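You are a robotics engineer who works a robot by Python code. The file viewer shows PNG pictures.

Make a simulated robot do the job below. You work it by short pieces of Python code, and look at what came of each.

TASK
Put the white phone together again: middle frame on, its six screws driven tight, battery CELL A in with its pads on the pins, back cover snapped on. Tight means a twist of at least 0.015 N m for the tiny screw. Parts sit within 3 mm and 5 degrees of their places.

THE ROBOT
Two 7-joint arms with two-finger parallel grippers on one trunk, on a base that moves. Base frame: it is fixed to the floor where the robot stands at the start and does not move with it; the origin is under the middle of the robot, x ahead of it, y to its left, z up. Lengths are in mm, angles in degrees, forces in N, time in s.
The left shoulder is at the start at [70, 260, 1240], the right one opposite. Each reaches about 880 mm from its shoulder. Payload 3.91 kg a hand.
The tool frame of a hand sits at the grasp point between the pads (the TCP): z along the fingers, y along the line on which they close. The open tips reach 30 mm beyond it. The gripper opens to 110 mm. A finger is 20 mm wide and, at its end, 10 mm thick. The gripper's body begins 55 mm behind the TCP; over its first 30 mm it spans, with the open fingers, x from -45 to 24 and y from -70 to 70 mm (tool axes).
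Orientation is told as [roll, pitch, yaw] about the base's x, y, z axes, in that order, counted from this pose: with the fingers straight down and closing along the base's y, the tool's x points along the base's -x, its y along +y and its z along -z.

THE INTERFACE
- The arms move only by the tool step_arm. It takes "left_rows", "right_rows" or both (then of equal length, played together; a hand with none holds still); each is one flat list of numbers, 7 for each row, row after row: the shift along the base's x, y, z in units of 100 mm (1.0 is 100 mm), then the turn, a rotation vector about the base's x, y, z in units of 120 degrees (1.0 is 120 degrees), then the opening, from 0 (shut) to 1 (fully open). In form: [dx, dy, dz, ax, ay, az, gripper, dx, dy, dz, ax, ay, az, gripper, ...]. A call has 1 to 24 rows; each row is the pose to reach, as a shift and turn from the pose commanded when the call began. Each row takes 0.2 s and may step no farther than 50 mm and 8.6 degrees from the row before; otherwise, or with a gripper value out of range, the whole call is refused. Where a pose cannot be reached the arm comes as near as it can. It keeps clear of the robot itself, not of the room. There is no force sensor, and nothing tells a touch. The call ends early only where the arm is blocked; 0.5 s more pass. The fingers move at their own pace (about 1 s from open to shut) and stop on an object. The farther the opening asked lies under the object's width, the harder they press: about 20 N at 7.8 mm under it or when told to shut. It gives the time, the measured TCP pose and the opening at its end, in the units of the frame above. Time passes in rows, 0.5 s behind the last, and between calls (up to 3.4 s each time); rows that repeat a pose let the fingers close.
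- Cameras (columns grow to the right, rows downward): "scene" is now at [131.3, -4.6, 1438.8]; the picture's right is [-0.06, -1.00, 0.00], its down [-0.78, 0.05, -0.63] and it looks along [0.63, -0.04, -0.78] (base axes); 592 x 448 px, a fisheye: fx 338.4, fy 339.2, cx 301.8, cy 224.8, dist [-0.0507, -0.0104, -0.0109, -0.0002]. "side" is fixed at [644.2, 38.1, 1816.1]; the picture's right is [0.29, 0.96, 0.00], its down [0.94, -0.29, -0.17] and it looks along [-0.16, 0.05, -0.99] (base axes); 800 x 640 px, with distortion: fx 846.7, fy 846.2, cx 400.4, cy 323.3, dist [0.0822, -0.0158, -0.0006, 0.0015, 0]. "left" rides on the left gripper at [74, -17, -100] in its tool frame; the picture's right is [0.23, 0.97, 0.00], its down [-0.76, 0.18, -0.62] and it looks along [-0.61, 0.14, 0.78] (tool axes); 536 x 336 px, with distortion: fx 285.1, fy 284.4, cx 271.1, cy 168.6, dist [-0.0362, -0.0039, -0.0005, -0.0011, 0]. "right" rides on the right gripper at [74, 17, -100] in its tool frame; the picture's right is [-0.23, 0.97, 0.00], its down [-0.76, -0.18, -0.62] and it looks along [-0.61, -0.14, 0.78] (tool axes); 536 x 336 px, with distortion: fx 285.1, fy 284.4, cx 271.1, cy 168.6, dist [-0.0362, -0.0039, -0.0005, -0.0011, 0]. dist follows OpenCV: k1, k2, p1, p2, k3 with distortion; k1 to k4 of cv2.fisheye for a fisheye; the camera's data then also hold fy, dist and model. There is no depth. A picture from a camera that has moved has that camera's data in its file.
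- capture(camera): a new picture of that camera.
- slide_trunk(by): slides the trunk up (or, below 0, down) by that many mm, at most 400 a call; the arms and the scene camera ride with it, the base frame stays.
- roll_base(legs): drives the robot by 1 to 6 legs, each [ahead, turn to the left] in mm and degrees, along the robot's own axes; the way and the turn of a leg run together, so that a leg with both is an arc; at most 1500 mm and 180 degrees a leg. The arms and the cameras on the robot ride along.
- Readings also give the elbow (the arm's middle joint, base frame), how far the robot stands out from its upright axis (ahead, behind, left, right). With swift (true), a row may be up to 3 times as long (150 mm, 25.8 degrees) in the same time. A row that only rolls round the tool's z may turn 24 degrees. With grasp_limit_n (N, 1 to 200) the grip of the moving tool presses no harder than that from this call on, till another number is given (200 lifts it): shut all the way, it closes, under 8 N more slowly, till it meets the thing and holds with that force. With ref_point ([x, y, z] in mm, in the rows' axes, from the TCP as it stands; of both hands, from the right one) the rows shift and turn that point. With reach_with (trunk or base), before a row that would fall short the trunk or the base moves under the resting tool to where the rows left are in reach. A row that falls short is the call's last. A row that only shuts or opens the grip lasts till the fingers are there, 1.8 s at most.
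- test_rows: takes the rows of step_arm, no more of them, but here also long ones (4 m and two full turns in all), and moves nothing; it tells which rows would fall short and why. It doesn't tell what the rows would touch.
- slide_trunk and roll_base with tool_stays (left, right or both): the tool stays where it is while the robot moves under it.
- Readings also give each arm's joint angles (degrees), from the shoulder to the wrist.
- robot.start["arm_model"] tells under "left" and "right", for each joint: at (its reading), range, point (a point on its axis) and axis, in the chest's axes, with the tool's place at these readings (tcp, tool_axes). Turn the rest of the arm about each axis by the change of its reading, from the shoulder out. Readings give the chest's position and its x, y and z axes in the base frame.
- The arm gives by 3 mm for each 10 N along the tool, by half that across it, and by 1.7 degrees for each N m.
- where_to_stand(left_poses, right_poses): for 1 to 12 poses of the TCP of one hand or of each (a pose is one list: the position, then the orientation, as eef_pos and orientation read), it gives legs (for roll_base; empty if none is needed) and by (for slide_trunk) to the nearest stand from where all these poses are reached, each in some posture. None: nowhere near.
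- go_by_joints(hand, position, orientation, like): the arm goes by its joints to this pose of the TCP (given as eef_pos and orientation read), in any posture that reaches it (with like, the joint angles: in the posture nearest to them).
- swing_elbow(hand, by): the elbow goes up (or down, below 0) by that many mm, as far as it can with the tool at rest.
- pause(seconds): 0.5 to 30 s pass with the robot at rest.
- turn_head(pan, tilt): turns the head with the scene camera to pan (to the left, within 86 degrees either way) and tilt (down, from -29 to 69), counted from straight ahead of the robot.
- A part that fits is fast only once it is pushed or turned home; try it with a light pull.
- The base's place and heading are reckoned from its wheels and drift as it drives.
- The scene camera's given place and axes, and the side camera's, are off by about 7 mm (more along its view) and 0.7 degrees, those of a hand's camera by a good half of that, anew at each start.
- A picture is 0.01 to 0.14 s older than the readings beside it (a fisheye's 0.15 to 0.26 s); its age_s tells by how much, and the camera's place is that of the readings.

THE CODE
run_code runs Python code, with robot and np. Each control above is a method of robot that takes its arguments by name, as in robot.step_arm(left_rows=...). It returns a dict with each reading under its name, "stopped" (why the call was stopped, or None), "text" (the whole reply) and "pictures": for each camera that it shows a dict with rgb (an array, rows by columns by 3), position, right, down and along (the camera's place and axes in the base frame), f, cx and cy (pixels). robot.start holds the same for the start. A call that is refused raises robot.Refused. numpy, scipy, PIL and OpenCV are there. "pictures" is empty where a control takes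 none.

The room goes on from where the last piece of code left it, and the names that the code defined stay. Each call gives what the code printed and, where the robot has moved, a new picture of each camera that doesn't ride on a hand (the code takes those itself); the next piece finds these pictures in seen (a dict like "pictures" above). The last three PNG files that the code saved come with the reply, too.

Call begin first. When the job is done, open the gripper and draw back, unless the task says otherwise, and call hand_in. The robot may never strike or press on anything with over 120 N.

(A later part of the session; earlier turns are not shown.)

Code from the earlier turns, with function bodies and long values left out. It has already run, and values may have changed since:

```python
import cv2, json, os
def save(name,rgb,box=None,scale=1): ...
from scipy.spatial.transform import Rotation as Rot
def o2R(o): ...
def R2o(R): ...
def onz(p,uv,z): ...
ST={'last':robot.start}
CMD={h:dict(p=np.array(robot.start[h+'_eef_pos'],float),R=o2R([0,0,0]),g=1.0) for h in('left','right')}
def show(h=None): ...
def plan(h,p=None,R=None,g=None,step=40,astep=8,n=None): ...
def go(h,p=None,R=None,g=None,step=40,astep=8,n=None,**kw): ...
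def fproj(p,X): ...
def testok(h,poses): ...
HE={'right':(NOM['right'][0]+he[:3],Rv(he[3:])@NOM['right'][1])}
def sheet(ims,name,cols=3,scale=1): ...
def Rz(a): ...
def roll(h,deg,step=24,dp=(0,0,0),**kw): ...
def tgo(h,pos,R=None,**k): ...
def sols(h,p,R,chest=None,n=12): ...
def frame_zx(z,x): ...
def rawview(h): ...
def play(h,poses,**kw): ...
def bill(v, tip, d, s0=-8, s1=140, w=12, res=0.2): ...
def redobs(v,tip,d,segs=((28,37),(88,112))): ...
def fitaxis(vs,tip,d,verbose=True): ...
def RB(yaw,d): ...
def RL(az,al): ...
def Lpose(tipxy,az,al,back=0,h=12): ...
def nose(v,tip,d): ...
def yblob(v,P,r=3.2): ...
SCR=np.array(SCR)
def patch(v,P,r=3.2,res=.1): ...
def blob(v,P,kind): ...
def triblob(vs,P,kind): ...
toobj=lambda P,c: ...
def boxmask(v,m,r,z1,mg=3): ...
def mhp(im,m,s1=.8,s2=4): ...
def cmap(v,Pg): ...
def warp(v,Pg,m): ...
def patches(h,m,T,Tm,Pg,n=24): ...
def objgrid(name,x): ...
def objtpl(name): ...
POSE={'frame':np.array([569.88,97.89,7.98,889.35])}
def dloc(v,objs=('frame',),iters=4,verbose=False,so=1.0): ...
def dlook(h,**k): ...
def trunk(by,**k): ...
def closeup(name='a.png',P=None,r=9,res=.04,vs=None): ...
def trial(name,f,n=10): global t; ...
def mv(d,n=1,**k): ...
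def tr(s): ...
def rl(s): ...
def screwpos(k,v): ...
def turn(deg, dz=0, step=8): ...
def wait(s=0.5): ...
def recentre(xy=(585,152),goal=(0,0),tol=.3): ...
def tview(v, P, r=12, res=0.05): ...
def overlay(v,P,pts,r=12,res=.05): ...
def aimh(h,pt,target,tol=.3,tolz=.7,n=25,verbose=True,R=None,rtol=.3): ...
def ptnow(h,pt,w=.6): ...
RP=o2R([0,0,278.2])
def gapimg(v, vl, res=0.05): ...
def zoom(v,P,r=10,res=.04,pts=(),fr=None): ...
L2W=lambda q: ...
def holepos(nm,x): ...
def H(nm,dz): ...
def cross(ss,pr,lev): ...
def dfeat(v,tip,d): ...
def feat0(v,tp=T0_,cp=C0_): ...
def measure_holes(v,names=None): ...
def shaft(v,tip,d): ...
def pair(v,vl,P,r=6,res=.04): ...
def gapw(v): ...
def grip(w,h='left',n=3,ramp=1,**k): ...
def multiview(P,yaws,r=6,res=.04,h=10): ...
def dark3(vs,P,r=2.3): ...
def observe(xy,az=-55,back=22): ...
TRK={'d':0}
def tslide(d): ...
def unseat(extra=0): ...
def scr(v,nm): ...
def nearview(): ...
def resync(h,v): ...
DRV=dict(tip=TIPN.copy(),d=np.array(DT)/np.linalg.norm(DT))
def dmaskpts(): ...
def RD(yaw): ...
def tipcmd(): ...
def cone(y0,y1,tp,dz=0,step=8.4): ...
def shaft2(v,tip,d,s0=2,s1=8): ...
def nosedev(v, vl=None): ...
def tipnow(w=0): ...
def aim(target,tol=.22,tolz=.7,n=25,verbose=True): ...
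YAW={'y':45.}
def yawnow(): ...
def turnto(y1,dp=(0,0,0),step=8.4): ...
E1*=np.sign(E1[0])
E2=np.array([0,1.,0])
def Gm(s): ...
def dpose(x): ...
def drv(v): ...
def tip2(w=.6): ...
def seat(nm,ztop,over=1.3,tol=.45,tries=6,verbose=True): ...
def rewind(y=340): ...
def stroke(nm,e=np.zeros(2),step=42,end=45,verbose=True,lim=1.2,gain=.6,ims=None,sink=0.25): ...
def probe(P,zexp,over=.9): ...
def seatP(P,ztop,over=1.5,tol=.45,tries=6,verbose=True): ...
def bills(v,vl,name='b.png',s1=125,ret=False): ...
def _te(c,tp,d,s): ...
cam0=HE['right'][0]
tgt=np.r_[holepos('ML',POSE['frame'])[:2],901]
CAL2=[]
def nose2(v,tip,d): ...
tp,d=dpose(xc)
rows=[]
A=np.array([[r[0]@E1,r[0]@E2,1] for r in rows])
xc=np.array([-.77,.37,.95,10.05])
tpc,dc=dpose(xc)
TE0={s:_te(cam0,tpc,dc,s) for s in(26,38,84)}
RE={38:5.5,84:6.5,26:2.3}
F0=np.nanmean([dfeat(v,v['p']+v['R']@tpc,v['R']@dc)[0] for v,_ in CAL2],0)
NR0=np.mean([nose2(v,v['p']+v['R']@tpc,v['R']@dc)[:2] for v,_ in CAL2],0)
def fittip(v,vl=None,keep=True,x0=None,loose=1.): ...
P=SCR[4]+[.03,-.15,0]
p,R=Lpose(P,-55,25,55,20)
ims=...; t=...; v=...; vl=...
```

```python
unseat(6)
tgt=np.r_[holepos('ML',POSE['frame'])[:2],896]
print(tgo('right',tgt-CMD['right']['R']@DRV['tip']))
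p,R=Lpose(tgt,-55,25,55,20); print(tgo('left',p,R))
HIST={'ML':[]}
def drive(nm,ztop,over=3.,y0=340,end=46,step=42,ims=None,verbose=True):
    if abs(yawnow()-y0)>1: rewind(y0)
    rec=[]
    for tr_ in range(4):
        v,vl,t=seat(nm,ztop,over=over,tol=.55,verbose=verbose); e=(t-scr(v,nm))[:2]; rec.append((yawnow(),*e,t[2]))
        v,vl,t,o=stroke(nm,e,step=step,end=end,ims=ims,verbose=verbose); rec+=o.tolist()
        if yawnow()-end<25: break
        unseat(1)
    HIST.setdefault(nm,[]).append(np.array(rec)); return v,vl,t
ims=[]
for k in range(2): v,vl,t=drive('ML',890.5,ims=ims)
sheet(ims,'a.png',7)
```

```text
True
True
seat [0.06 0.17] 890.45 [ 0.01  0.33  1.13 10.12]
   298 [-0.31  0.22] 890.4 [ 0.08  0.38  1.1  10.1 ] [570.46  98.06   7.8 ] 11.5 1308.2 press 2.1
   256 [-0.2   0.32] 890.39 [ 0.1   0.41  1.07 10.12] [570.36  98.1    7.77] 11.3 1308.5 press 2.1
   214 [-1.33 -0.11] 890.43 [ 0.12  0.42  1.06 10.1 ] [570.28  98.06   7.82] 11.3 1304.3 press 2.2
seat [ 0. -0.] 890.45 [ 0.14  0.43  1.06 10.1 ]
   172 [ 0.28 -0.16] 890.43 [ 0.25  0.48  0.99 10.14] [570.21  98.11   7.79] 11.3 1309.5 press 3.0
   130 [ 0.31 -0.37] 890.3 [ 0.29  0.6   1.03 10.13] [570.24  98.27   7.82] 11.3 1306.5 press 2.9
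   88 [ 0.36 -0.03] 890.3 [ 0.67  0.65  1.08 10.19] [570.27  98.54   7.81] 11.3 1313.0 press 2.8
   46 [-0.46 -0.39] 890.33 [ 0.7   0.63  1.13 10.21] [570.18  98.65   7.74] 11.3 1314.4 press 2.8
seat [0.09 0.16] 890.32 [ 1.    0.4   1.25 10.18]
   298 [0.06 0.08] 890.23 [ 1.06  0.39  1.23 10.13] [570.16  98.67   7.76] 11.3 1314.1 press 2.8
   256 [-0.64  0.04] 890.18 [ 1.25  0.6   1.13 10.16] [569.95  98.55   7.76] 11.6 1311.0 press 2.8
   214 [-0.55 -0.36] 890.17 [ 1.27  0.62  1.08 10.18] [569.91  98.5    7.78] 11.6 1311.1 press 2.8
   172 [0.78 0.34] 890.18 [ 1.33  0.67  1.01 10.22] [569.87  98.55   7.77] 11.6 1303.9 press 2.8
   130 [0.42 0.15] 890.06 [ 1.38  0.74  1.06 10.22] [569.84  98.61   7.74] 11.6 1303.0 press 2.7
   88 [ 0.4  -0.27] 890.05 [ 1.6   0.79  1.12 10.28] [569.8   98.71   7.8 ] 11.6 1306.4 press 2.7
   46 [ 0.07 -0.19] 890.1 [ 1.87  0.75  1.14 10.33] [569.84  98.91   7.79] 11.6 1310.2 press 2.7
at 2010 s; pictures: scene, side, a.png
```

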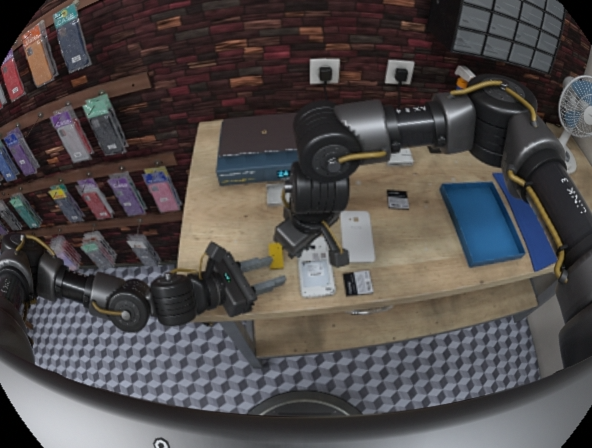

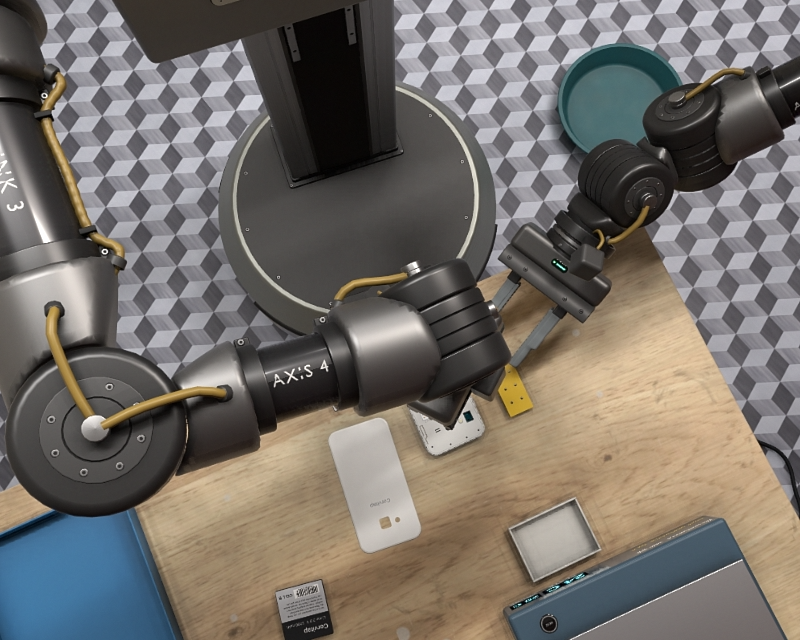

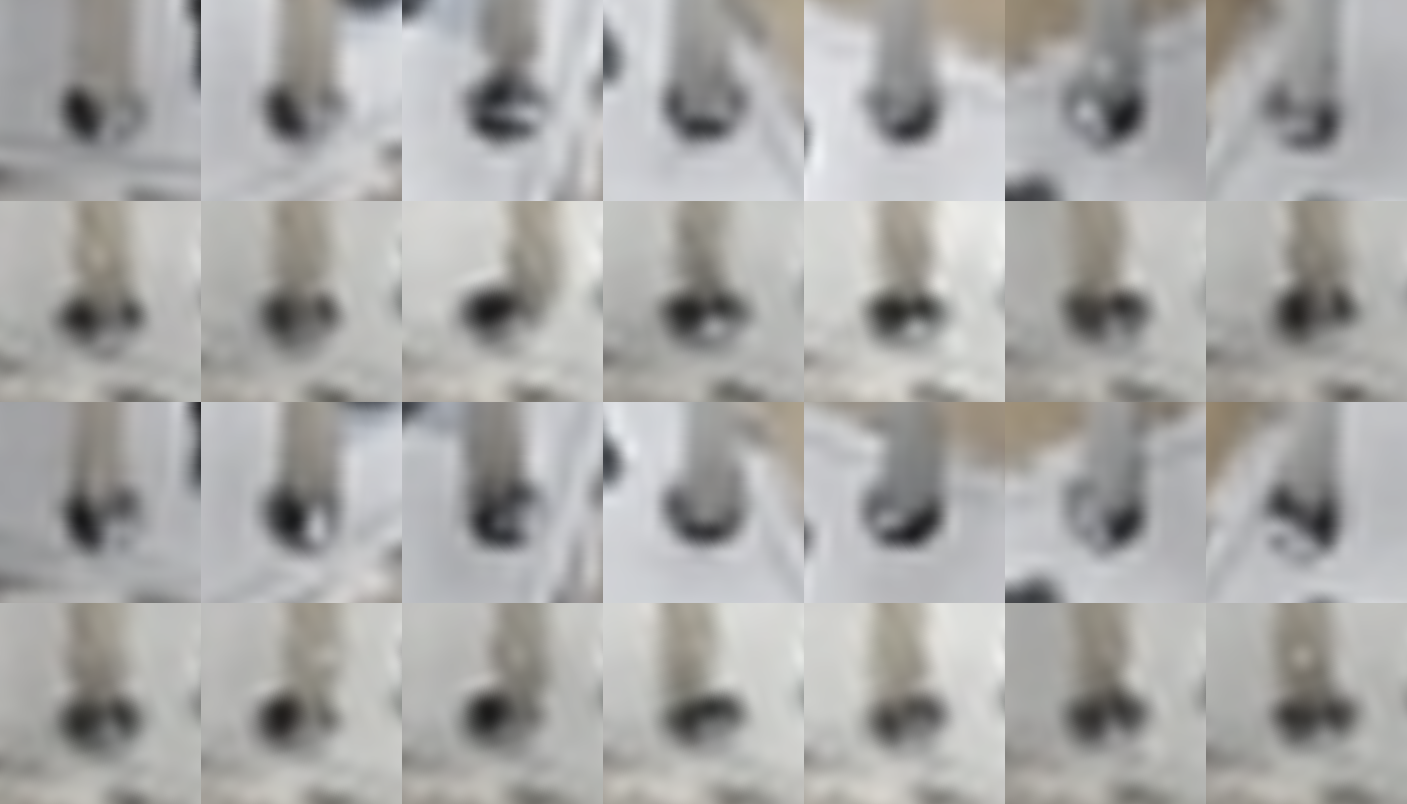

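```python
def rewind(y=340):
    unseat(3); DRV['d']=dpose(DRV['x'])[1].copy(); DRV['d'][1]=0; DRV['d']/=np.linalg.norm(DRV['d']); turnto(y)
ims=[]
for k in range(2): v,vl,t=drive('ML',890.1,ims=ims)
sheet(ims,'a.png',7)
```

```text
Traceback (most recent call last):
  File "code127", line 7, in drive
    if abs(yawnow()-y0)>1: rewind(y0)
                           ~~~~~~^^^^
  File "code128", line 2, in rewind
    unseat(3); DRV['d']=dpose(DRV['x'])[1].copy(); DRV['d'][1]=0; DRV['d']/=np.linalg.norm(DRV['d']); turnto(y)
                                                                                                      ~~~~~~^^^
  File "code110", line 40, in turnto
    ok=play('right',ps);YAW['y']=y1 if ok else R2o(CMD['right']['R'])[2]%360; return ok
  File "code36", line 12, in play
    r=robot.step_arm(**{h+'_rows':rows_of(h,ch)},**kw); ST['last']=r
Refused: row 1 steps farther than a row can; nothing moved
at 2011 s; pictures: scene, side
```

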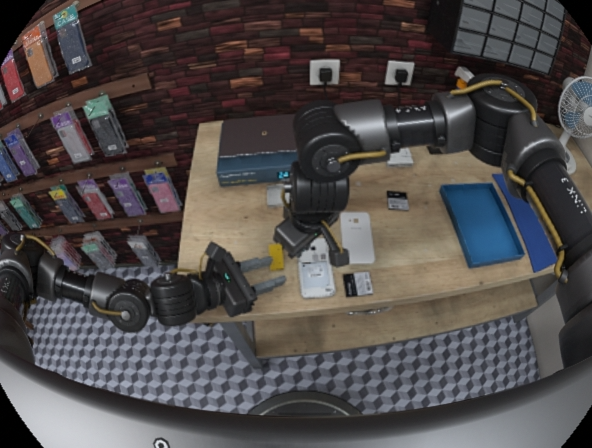

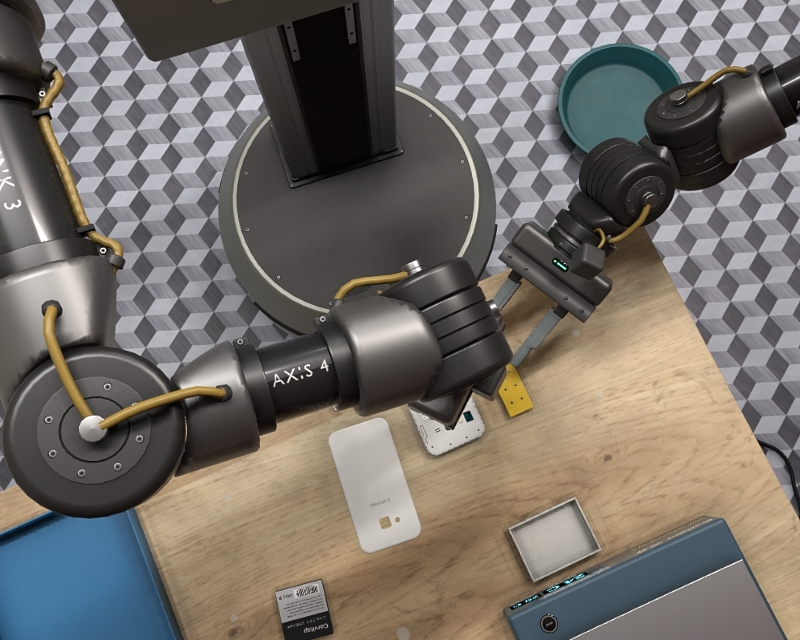

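```python
def upright():
    DRV['d']=dpose(DRV['x'])[1].copy(); DRV['d'][1]=0; DRV['d']/=np.linalg.norm(DRV['d'])
    tp=tipcmd();R=RD(yawnow()); go('right',tp-R@DRV['tip'],R)
def rewind(y=340):
    unseat(3); upright(); turnto(y)
upright(); turnto(340)
ims=[]
for k in range(2): v,vl,t=drive('ML',890.1,ims=ims)
sheet(ims,'a.png',7)
```

```text
seat [0.3  0.28] 890.04 [ 2.38  0.37  1.25 10.23]
   298 [-0.4 -0.1] 889.93 [ 2.36  0.4   1.26 10.19] [569.8   99.     7.74] 11.5 1313.7 press 3.9
   256 [-0.62  0.7 ] 889.95 [ 2.42  0.48  1.21 10.21] [569.68  98.91   7.77] 11.5 1313.7 press 4.0
   214 [-0.43  0.76] 889.96 [ 2.39  0.4   1.18 10.16] [569.65  98.85   7.78] 11.5 1316.1 press 4.1
   172 [0.07 0.67] 889.91 [ 2.55  0.46  1.09 10.19] [569.62  98.84   7.77] 11.5 1315.4 press 4.0
   130 [0.43 0.51] 889.83 [ 2.55  0.5   1.13 10.18] [569.63  98.87   7.75] 11.5 1318.0 press 3.9
   88 [ 0.7  -0.03] 889.79 [ 2.9   0.55  1.14 10.24] [569.62  99.04   7.73] 11.5 1317.0 press 3.8
   46 [ 0.19 -0.48] 889.83 [ 3.03  0.53  1.18 10.29] [569.61  99.11   7.73] 11.5 1314.2 press 3.9
seat [-0.6   0.44] 889.78 [ 3.38  0.35  1.26 10.24]
seat [ 0.17 -0.08] 889.8 [ 3.4   0.36  1.29 10.26]
   298 [-0.03 -0.06] 889.66 [ 3.52  0.43  1.21 10.29] [569.54  99.11   7.72] 11.5 1319.4 press 3.4
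   256 [-0.37 -0.28] 889.66 [ 3.66  0.49  1.18 10.33] [569.51  99.04   7.71] 11.5 1318.6 press 3.5
   214 [-0.71  0.59] 889.69 [ 3.62  0.45  1.2  10.33] [569.48  99.07   7.74] 11.5 1319.1 press 3.5
   172 [-0.19  0.88] 889.69 [ 3.75  0.49  1.14 10.37] [569.45  99.14   7.68] 11.5 1318.0 press 3.5
   130 [-1.25  0.18] 889.66 [ 3.78  0.5   1.17 10.39] [569.44  99.12   7.62] 11.5 1318.0 press 3.5
seat [0.03 0.33] 889.65 [ 3.76  0.5   1.17 10.38]
   88 [1.13 0.37] 889.69 [ 3.97  0.55  1.24 10.45] [569.43  99.1    7.64] 11.5 1319.5 press 4.3
   46 [ 0.73 -0.79] 889.77 [ 4.1   0.57  1.26 10.53] [569.5   99.07   7.58] 11.5 1319.5 press 4.3
at 2144 s; pictures: scene, side, a.png
```

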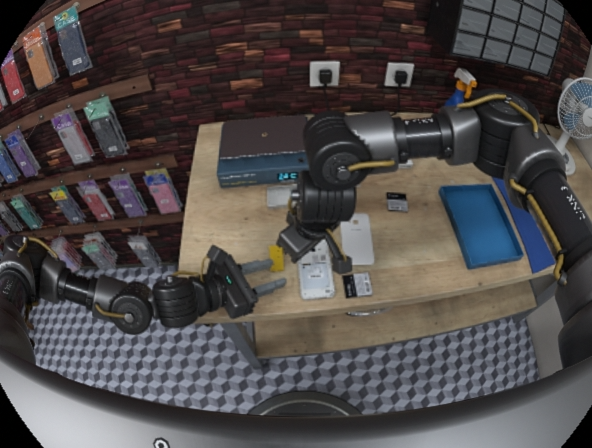

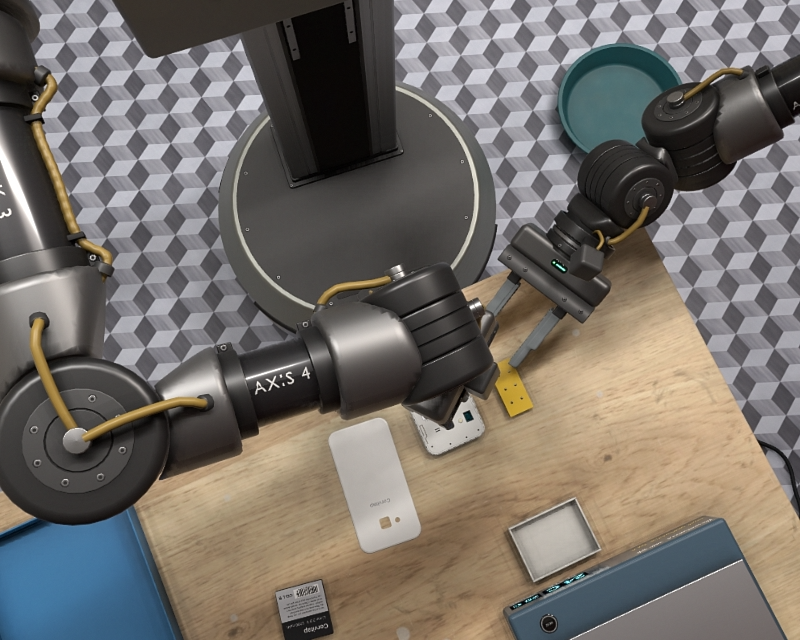

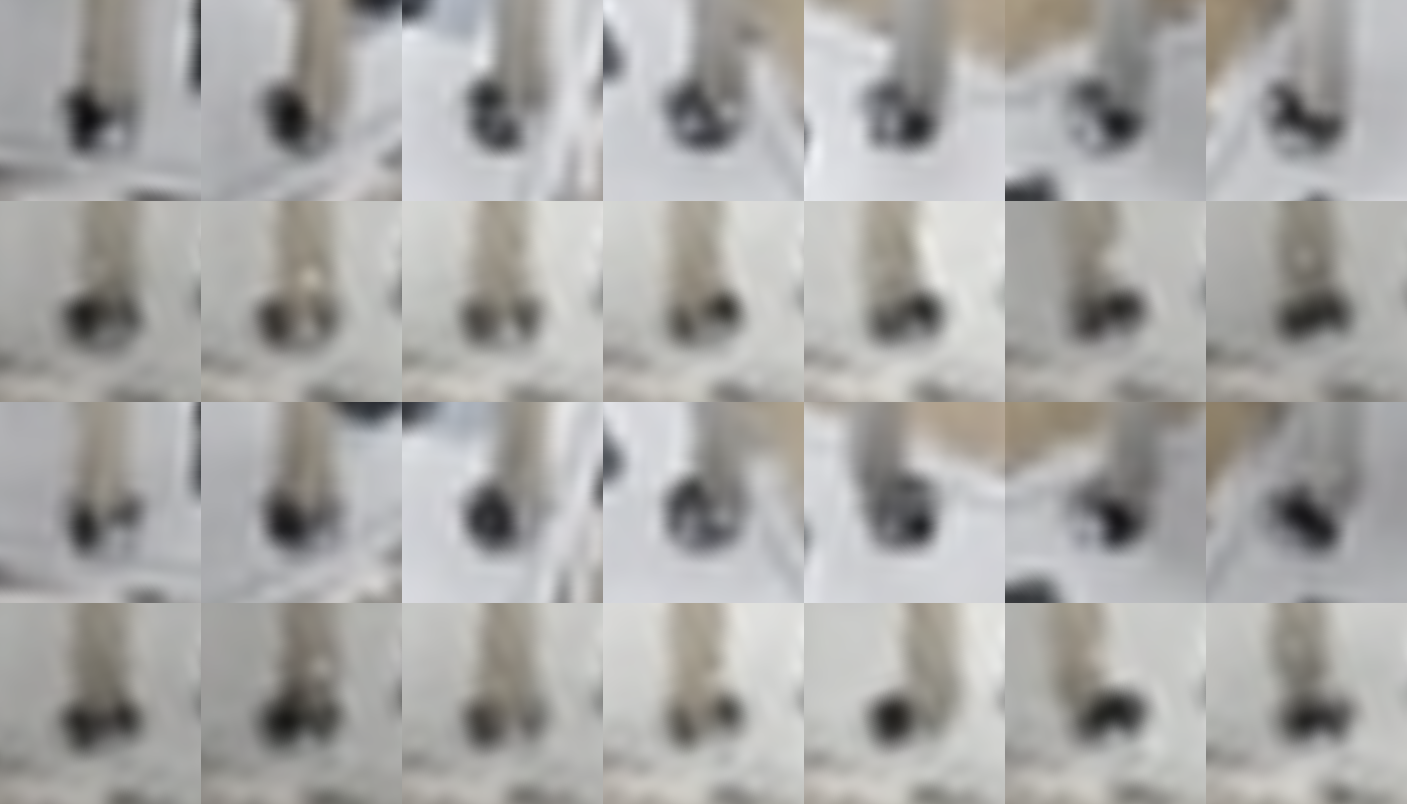

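```python
A=[];b=[]
for H_ in HIST['ML']:
    for r0,r1 in zip(H_[:-1],H_[1:]):
        if r0[0]-r1[0]>30:
            M=(RD(r1[0])-RD(r0[0]))[:2,:2];A.append(M);b.append(r1[1:3]-.4*r0[1:3])
A=np.vstack(A);b=np.concatenate(b);dl=np.linalg.lstsq(A,b,rcond=None)[0];print('delta',dl,b.std(),(b-A@dl).std())
DRV['ff']=np.r_[dl,0]
def turnto(y1,dp=(0,0,0),step=8.4,ff=0.):
    y0=YAW['y'];c=DRV['tip']+ff*DRV['ff'];tp=CMD['right']['p']+CMD['right']['R']@c;n=max(1,int(np.ceil(abs(y1-y0)/step-1e-9)));ps=[]
    for i in range(n):
        R=RD(y0+(y1-y0)*(i+1)/n);ps.append((tp+np.array(dp)*(i+1)/n-R@c,R,0.))
    ok=play('right',ps);YAW['y']=y1 if ok else R2o(CMD['right']['R'])[2]%360; return ok
def stroke(nm,e=np.zeros(2),step=42,end=45,verbose=True,lim=1.2,gain=.5,ims=None,sink=0.3,ff=1.,rstep=8.4):
    out=[]
    while yawnow()-end>5:
        da=min(step,yawnow()-end)
        turnto(yawnow()-da,np.r_[-gain*e,-sink*da/360],ff=ff,step=rstep); v,vl,t=tip2(.5); e=(t-scr(v,nm))[:2]; fy=vl['obj']['frame'][2]; out.append((yawnow(),*e,t[2],fy));r=ST['last']
        if verbose: print('  ',round(yawnow()),e,t[2].round(2),DRV['x'],vl['obj']['frame'][:3],r['right_width'],r['chest position'][2],'press',(v['p']-CMD['right']['p'])[2].round(1))
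        POSE['frame']=(v['obj']['frame']+vl['obj']['frame'])/2
        if ims is not None: ims.append(np.vstack(pair(v,vl,scr(v,nm)+[0,0,1],4,.04)))
        if np.hypot(*e)>lim: break
    return v,vl,t,np.array(out)
rewind(340)
v,vl,t=seat('ML',889.7,over=4.8,tol=.45); print(vl['obj']['frame'])
ims=[];v,vl,t,o=stroke('ML',(t-scr(v,'ML'))[:2],step=21,end=190,ims=ims,sink=0,rstep=4.2,lim=1.0); sheet(ims,'a.png',7)
unseat(3)
```

```text
delta [-0.36 -0.25] 0.46406830222494044 0.4031898904214386
seat [-0.2   0.22] 889.68 [ 4.5   0.39  1.4  10.47]
[569.42  98.88   7.51 889.35]
   319 [-0.17  0.42] 889.63 [ 4.44  0.36  1.43 10.46] [569.38  98.9    7.45] 11.5 1315.1 press 6.2
   298 [-0.14  0.01] 889.62 [ 4.53  0.39  1.39 10.47] [569.38  98.82   7.44] 11.5 1312.5 press 6.2
   277 [-0.4   0.21] 889.63 [ 4.57  0.38  1.33 10.47] [569.34  98.87   7.41] 11.5 1306.0 press 6.2
   256 [-0.38  0.18] 889.59 [ 4.67  0.39  1.27 10.53] [569.39  98.87   7.29] 11.5 1306.1 press 6.1
   235 [-0.3  -0.11] 889.62 [ 4.64  0.39  1.3  10.55] [569.32  98.79   7.29] 11.5 1306.3 press 6.1
   214 [-0.85  0.54] 889.68 [ 4.62  0.38  1.27 10.52] [569.27  98.85   7.24] 11.5 1306.3 press 6.2
at 2175 s; pictures: scene, side, a.png
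```

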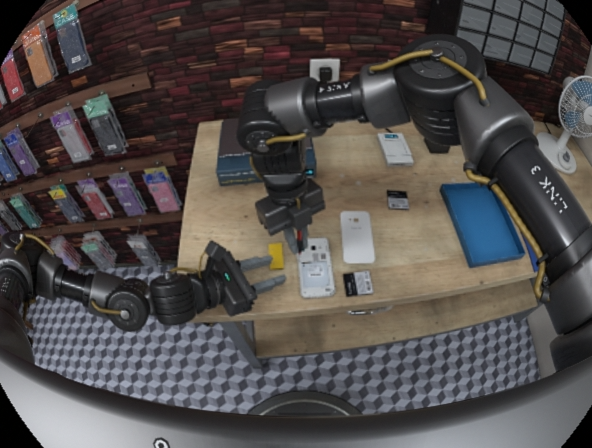

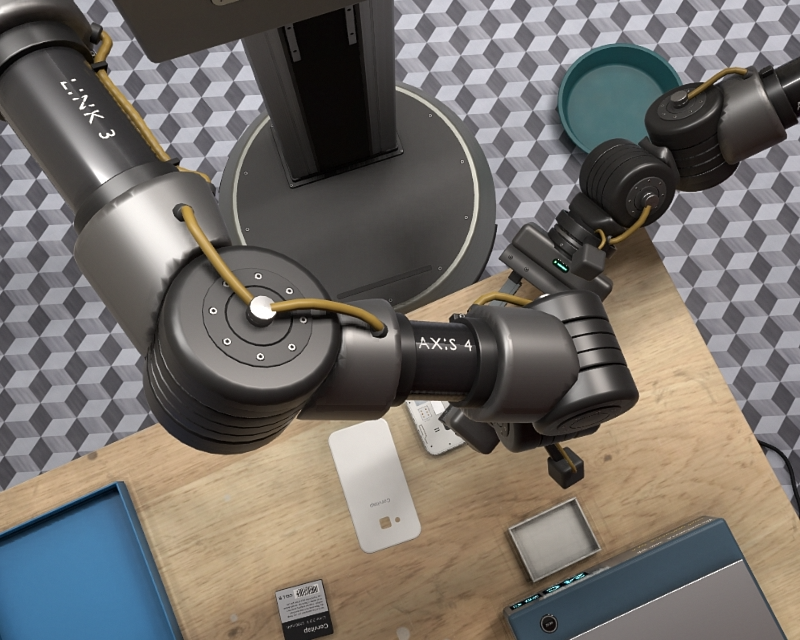

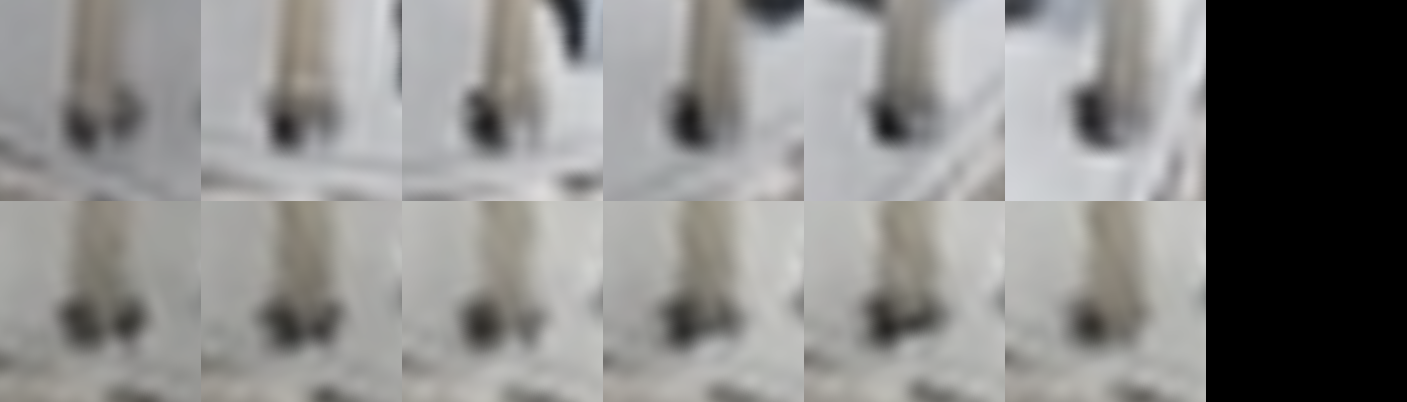

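```python
DONE={'ML':'tight'}
print(tgo('right',CMD['right']['p']+[0,-20,90]))
print(R2o(RP)); show()
SPOT=np.array([590,-130,1010.])
for az in (45,60,75,90):
  for sg in (1,-1):
    R=frame_zx(Rz(az)[:,0],Rz(az+90*sg)[:,0]); p=SPOT-R@[42,18,23]-[0,0,15]
    try: s=sols('right',p,R)
    except Exception as e: s=str(e)
    print(az,sg,p,R2o(R),s if isinstance(s,str) else s[:2])
```

```text
True
[  0.    0.  -81.8]
left t 2175.7 pos [530.1, 195.5, 919.8] ori [-0.5, 65.2, 124.7] w 40.2 cmd [532.99 196.23 913.76] [ -0.  65. 125.] J [54.3, 43.4, -115.5, 119.0, 24.7, -23.7, -131.3]
right t 2175.7 pos [583.3, 112.7, 1055.4] ori [-0.1, -14.0, -145.8] w 11.5 cmd [ 582.97  119.81 1054.26] [   0.    -13.46 -146.  ] J [106.1, -8.1, -116.3, 83.5, -71.0, 30.9, -33.1]
    [  7.  61. -51. 107.  19.  18. 139.] elbow(chest) [ 115. -581. -199.] margin 33.0
    [ -7.  23.  18. 105. -54.  12. 115.] elbow(chest) [  55. -414. -347.] margin 30.0
45 1 [ 603.44 -175.96  977.  ] [ 90.   0. -45.] [array([  7.26,  61.31, -51.34, 107.05,  19.04,  17.68, 138.51]), array([ -7.26,  22.55,  18.07, 104.81, -53.89,  11.92, 115.09])]
    [-15.  49. -21. 124.  -1.   5. -54.] elbow(chest) [  34. -540. -254.] margin 20.0
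    [ 10.  64. -64. 124.  28.   5. -50.] elbow(chest) [ 115. -588. -187.] margin 20.0
    [-17.  21.  13. 124. -45.   4. -59.] elbow(chest) [  -3. -404. -344.] margin 20.0
45 -1 [ 544.04 -116.56 1013.  ] [-90.   0. 135.] [array([-14.6 ,  49.4 , -21.38, 124.25,  -1.47,   5.42, -53.79]), array([  9.51,  63.88, -64.32, 124.02,  28.29,   4.76, -50.24])]
    [  52.   62. -111.   96.   41.   30.  155.] elbow(chest) [ 221. -583. -132.] margin 17.0
    [ 21.  62. -60.  98.  10.  34. 142.] elbow(chest) [ 156. -582. -183.] margin 30.0
    [  1.  37.   1.  95. -51.  27. 117.] elbow(chest) [ 107. -489. -301.] margin 33.0
60 1 [ 614.87 -170.92  977.  ] [ 90.   0. -30.] [array([  52.06,   62.49, -110.74,   95.74,   41.44,   29.81,  155.39]), array([ 20.79,  62.04, -60.11,  97.74,  10.27,  33.8 , 142.42])]
    [ -6.  58. -27. 117.  -7.  22. -47.] elbow(chest) [  75. -575. -212.] margin 27.0
    [ 34.  70. -89. 117.  28.  21. -40.] elbow(chest) [ 160. -604. -133.] margin 27.0
    [ 13.  68. -60. 117.  14.  22. -43.] elbow(chest) [ 123. -600. -161.] margin 27.0
    [-12.  36.   6. 116. -45.  19. -55.] elbow(chest) [  38. -485. -304.] margin 28.0
    [-11.  50. -12. 117. -23.  21. -51.] elbow(chest) [  51. -544. -251.] margin 27.0
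60 -1 [ 542.13 -128.92 1013.  ] [-90.   0. 150.] [array([ -6.11,  58.4 , -27.16, 117.11,  -6.98,  21.94, -47.41]), array([ 34.21,  69.64, -89.44, 116.73,  27.56,  20.97, -40.23])]
    [ 49.  60. -96.  86.  23.  49. 154.] elbow(chest) [ 231. -571. -146.] margin 18.0
    [ 27.  57. -54.  87. -15.  50. 134.] elbow(chest) [ 190. -563. -194.] margin 38.0
75 1 [ 624.62 -163.09  977.  ] [ 90.   0. -15.] [array([ 48.56,  59.71, -95.54,  86.28,  23.13,  49.15, 153.56]), array([ 27.15,  56.85, -53.8 ,  86.82, -14.84,  49.82, 133.62])]
    [  7.  62. -34. 108. -18.  39. -47.] elbow(chest) [ 117. -585. -191.] margin 36.0
    [  54.   69. -108.  108.   25.   38.  -34.] elbow(chest) [ 197. -602. -104.] margin 36.0
    [ 20.  67. -57. 108.  -1.  39. -42.] elbow(chest) [ 142. -599. -155.] margin 36.0
    [ -1.  49. -10. 107. -44.  36. -55.] elbow(chest) [  95. -544. -251.] margin 37.0
75 -1 [ 543.48 -141.35 1013.  ] [-90.   0. 165.] [array([  6.52,  61.68, -34.4 , 107.97, -17.56,  38.91, -47.28]), array([  54.11,   68.79, -107.74,  107.69,   25.31,   38.32,  -33.67])]
    [  63.   45. -129.   64.   67.   59. -172.] elbow(chest) [ 314. -513. -145.] margin 0.0
    [ 44.  51. -66.  73. -34.  65. 120.] elbow(chest) [ 257. -538. -179.] margin 50.0
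90 1 [ 632. -153.  977.] [90.  0. -0.] [array([  63.25,   45.34, -129.1 ,   64.07,   67.4 ,   59.49, -172.  ]), array([ 43.58,  51.23, -66.14,  72.82, -34.46,  65.16, 120.28])]
    [ 26.  62. -50.  97. -30.  55. -53.] elbow(chest) [ 175. -583. -169.] margin 47.0
90 -1 [ 548. -153. 1013.] [-90.   0. 180.] [array([ 26.17,  62.07, -50.44,  97.  , -29.76,  55.27, -53.39])]
at 2176 s; pictures: scene, side
```

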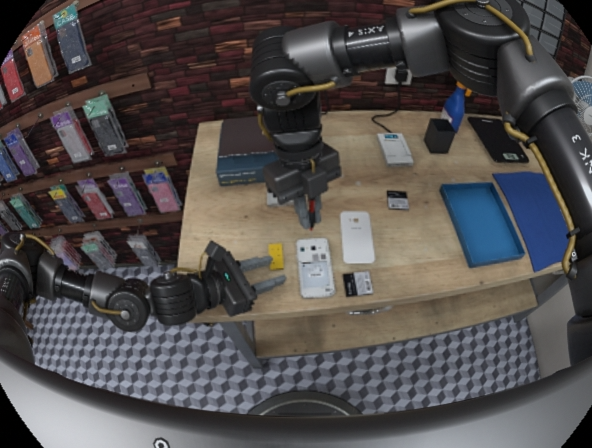

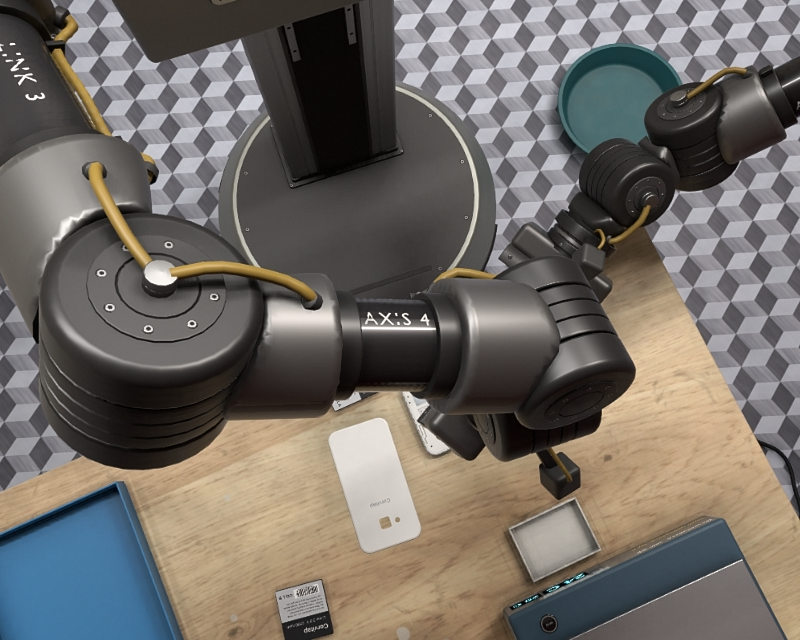

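```python
RPARK=frame_zx(Rz(75)[:,0],Rz(-15)[:,0]); PPARK=SPOT-RPARK@[42,18,23]-[0,0,15]
Rm=Rot.from_matrix([CMD['right']['R'],RPARK]).mean().as_matrix()
ok=tgo('right',[570,-40,1090],Rm) and tgo('right',PPARK+[0,0,30],RPARK) and tgo('right',PPARK,RPARK); print(ok); show('right')
if ok:
    print(tgo('left',CMD['left']['p']+[0,0,60]))
    print(tgo('left',[575,178,975],RP)); wait(.6); show('left')
    v=dlook('left',verbose=True); resync('left',v)
    sheet([v['rgb'],rawview('right')['rgb']],'a.png',2,1.5)
```

```text
True
right t 2180.3 pos [546.6, -147.3, 1012.6] ori [-90.0, 0.3, 165.4] w 11.5 cmd [ 543.48 -141.35 1013.  ] [-90.   0. 165.] J [51.6, 69.3, -103.1, 106.6, 22.8, 40.0, -33.8]
True
skip [575, 178, 975] left hand would fall short: row 15, 16, 17, 18, 19, 20 (row 15: joint 6 at its end (1 is at the shoulder); short by 3.0 mm and 9.0 degrees; another posture of the arm reaches the last pose; with reach_with the robot looks for a place from which the rows are in
False
left t 2181.8 pos [531.6, 196.7, 978.3] ori [-0.4, 65.2, 124.7] w 40.2 cmd [532.99 196.23 973.76] [ -0.  65. 125.] J [60.4, 46.6, -113.4, 128.0, 19.0, -29.9, -127.2]
1781 [534.53 196.84 977.61] [ -0.42  65.23 125.07] [256, 31] 1 [0.02 0.03 0.04] {'frame': array([569.24,  99.01,   7.24, 889.35])}
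at 2182 s; pictures: scene, side, a.png
```

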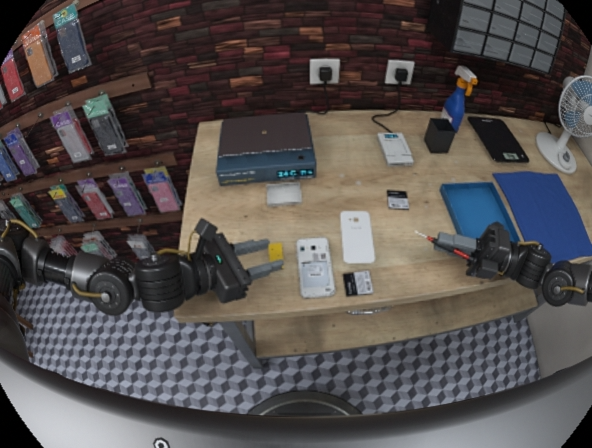

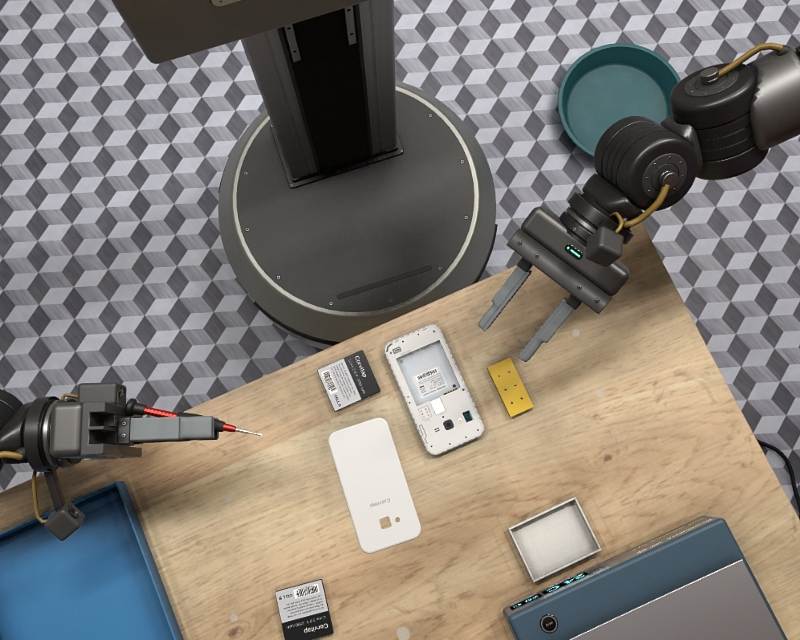

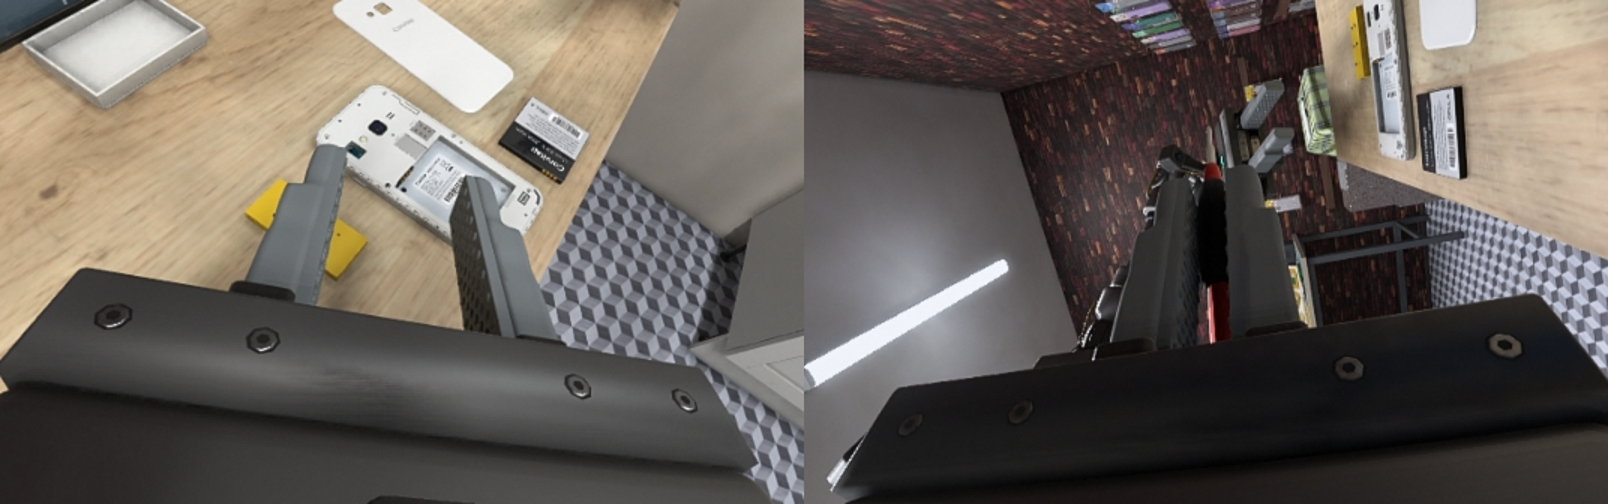

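```python
sols('left',[575,178,1000],RP)
for yw in (125,160,200):
    pl=plan('left',[560,185,1010],o2R([0,0,yw])); print(yw,testok('left',pl)[:200])
```

```text
[ 102.    6. -117.  105.  -62.    5.  104.] elbow(chest) [444. 272.  63.] margin 22.0
125 every row is in reach
160 every row is in reach
200 every row is in reach
at 2182 s; pictures: scene, side
```

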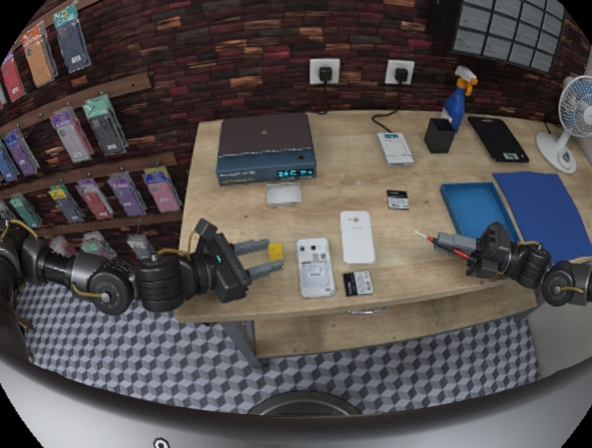

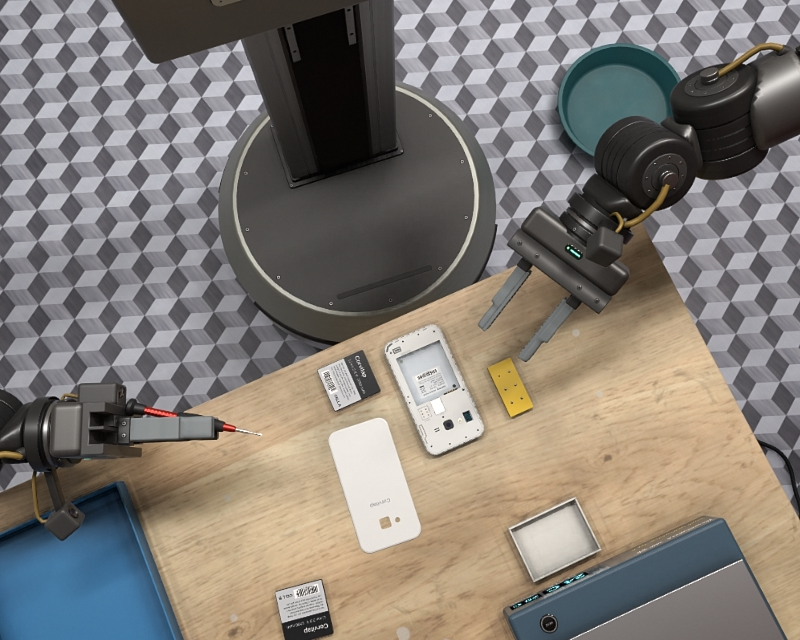

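```python
print(tgo('left',[560,185,1000],o2R([0,0,160])))
roll('left',160-278.2); print(R2o(CMD['left']['R']))
grip(6.0,'left',n=3)
print(tgo('left',[575,178,935],RP)); wait(.6); show('left')
v=dlook('left',verbose=True); resync('left',v)
for k in range(5):
    o=yblob(v,SCR[k]); print(k,onz(v,o[0],888.35).round(2) if o else None,SCR[k])
save('a.png',v['rgb'],None,2)
```

```text
True
[  0.    0.  -81.8]
True
left t 2188.6 pos [571.2, 175.4, 934.3] ori [0.2, 0.1, -81.8] w 6.4 cmd [575. 178. 935.] [ -0.    0.  -81.8] J [92.4, 4.9, -118.1, 99.8, -62.2, -2.3, 99.9]
1783 [573.14 176.17 934.48] [  0.18   0.02 -81.48] [163, 6] 1 [0.02 0.03 0.02] {'frame': array([569.27,  99.05,   7.35, 889.35])}
0 [605.42 189.09 888.35] [605.36 189.16 888.35]
1 None [607.07 177.32 888.35]
2 None [589.58 186.89 888.33]
3 None [591.3  175.03 888.35]
4 None [573.8  184.62 888.34]
at 2189 s; pictures: scene, side, a.png
```

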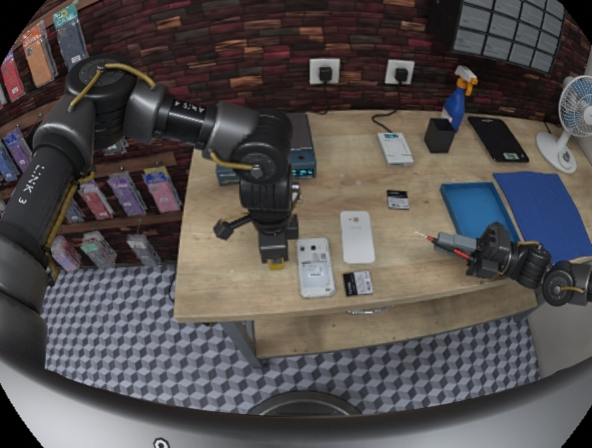

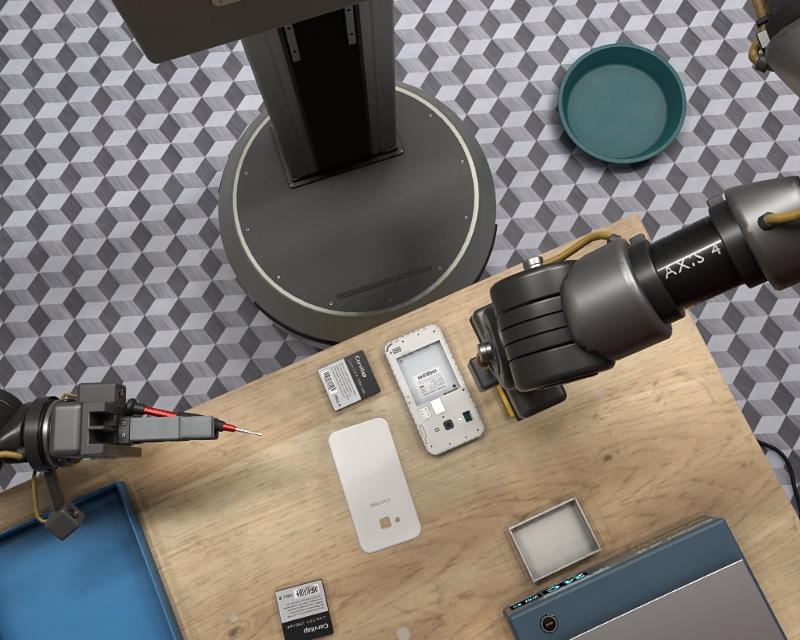

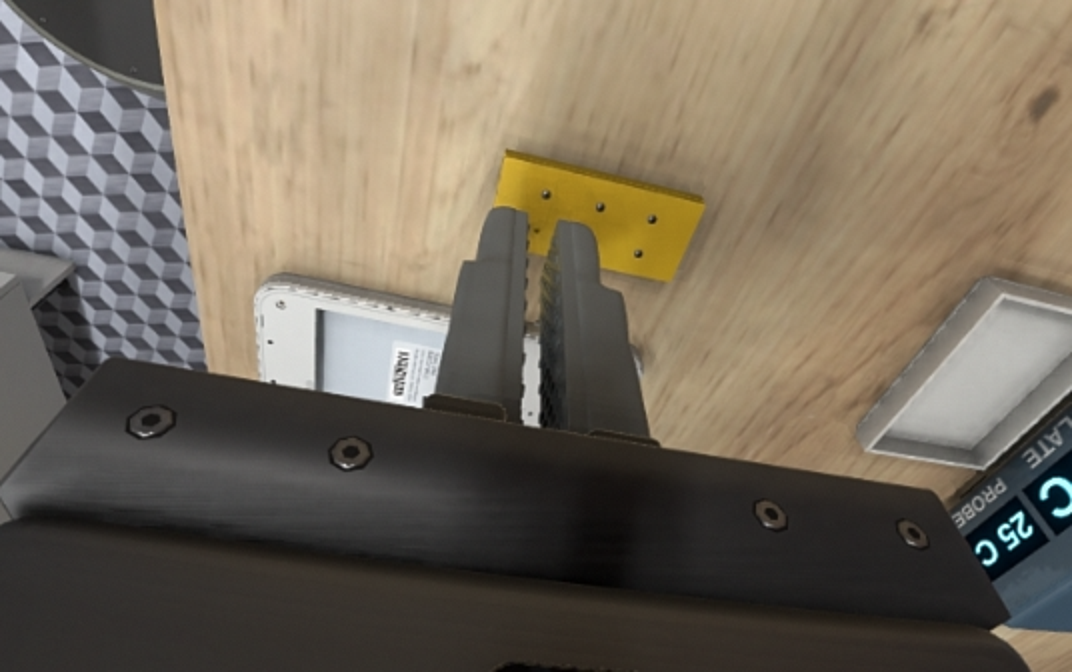

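```python
PT=np.array([7.,.25,28.95]); HT=887.9
def gview(v,r=6,res=.04,pt=None):
    P=v['p']+v['R']@(PT if pt is None else pt)
    # seen from the camera, the tool's y to the right
    n=P-v['position'];n/=np.linalg.norm(n);e1=v['R'][:,1]-n*(n@v['R'][:,1]);e1/=np.linalg.norm(e1);e2=np.cross(n,e1)
    a=np.arange(-r,r+.001,res);A_,B_=np.meshgrid(a,a);uv=fproj(v,(P+A_[...,None]*e1+B_[...,None]*e2).reshape(-1,3)).reshape(*A_.shape,2).astype(np.float32)
    im=cv2.remap(v['rgb'],uv[...,0],uv[...,1],cv2.INTER_CUBIC).copy();m=len(a)//2
    im[m,:12]=im[m,-12:]=im[:12,m]=im[-12:,m]=(255,0,0); return im
def lower_on(P,z,over=.3,pt=PT,R=None,tol=.25,tolc=.5,tries=6,hov=1.7):
    for k in range(tries):
        v,t=aimh('left',pt,lambda v:np.r_[(P(v) if callable(P) else P)[:2],z+hov],tol=tol,tolz=.6,R=R,verbose=False)
        tslide(z-over-t[2]); v,t=ptnow('left',pt); e=v['R'].T@(t-np.r_[(P(v) if callable(P) else P)[:2],z])
        print('lowered',e,t[2].round(2))
        if abs(e[1])<tolc and abs(e[0])<1: break
        tslide(-TRK['d'])
    return v,t
P=SCR[4]+[0,-.12,0]
v,t=lower_on(P,HT,R=RP); ims=[gview(v)]
print(grip(2.3,'left',n=5)); v,t=ptnow('left',PT); print(v['R'].T@(t-np.r_[P[:2],HT]),ST['last']['left_width']); ims.append(gview(v))
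sheet(ims,'a.png',2,1.5)
```

```text
lowered [ 0.33  0.03 -0.04] 887.94
2.2
[ 0.04  0.29 -0.77] 2.2
at 2223 s; pictures: scene, side, a.png
```

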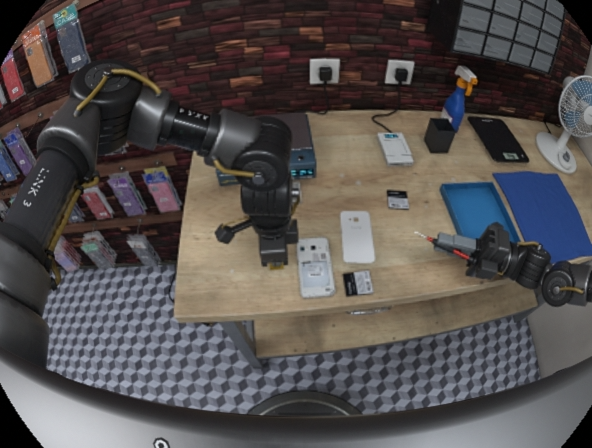

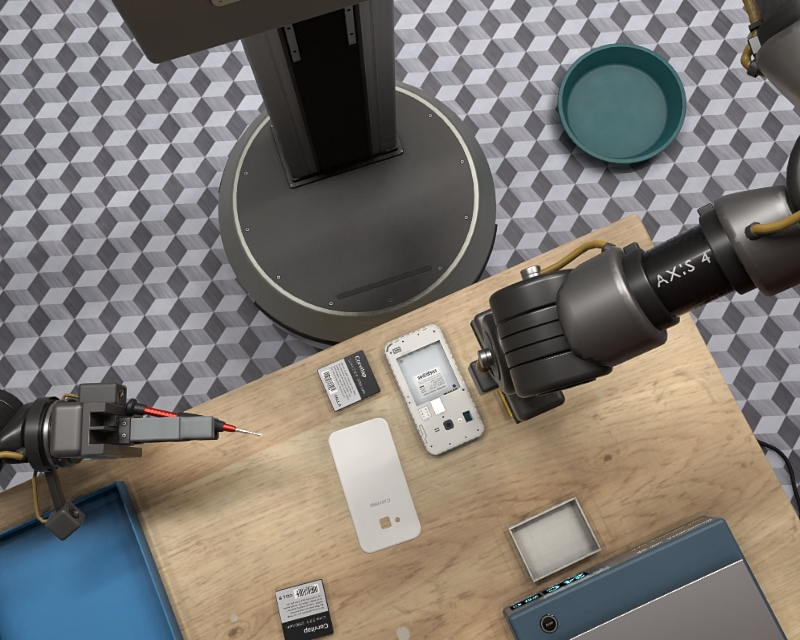

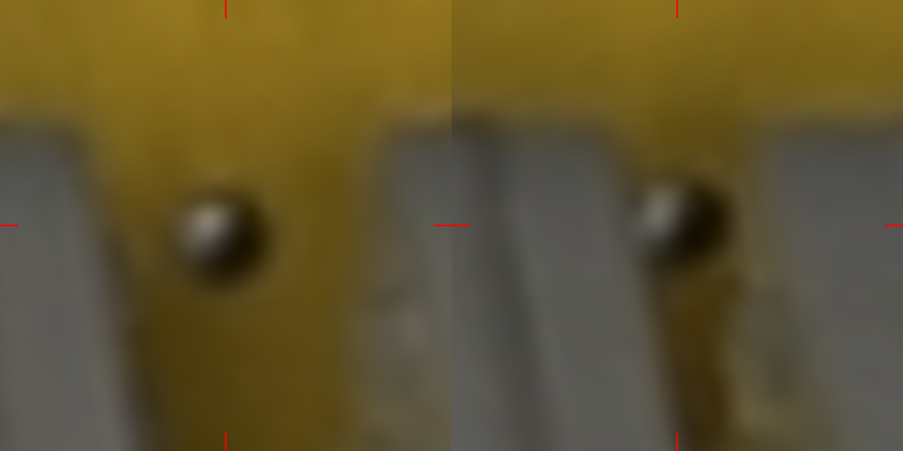

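```python
ims=[gview(v)]
for d in (1.5,3):
    tslide(d); v,t=ptnow('left',PT); print(v['R'].T@(t-np.r_[P[:2],HT]),ST['last']['left_width']); ims.append(gview(v))
sheet(ims,'a.png',3,1.5)
```

```text
[-0.12  0.29 -0.97] 2.2
[-0.26  0.39 -3.87] 2.1
at 2225 s; pictures: scene, side, a.png
```

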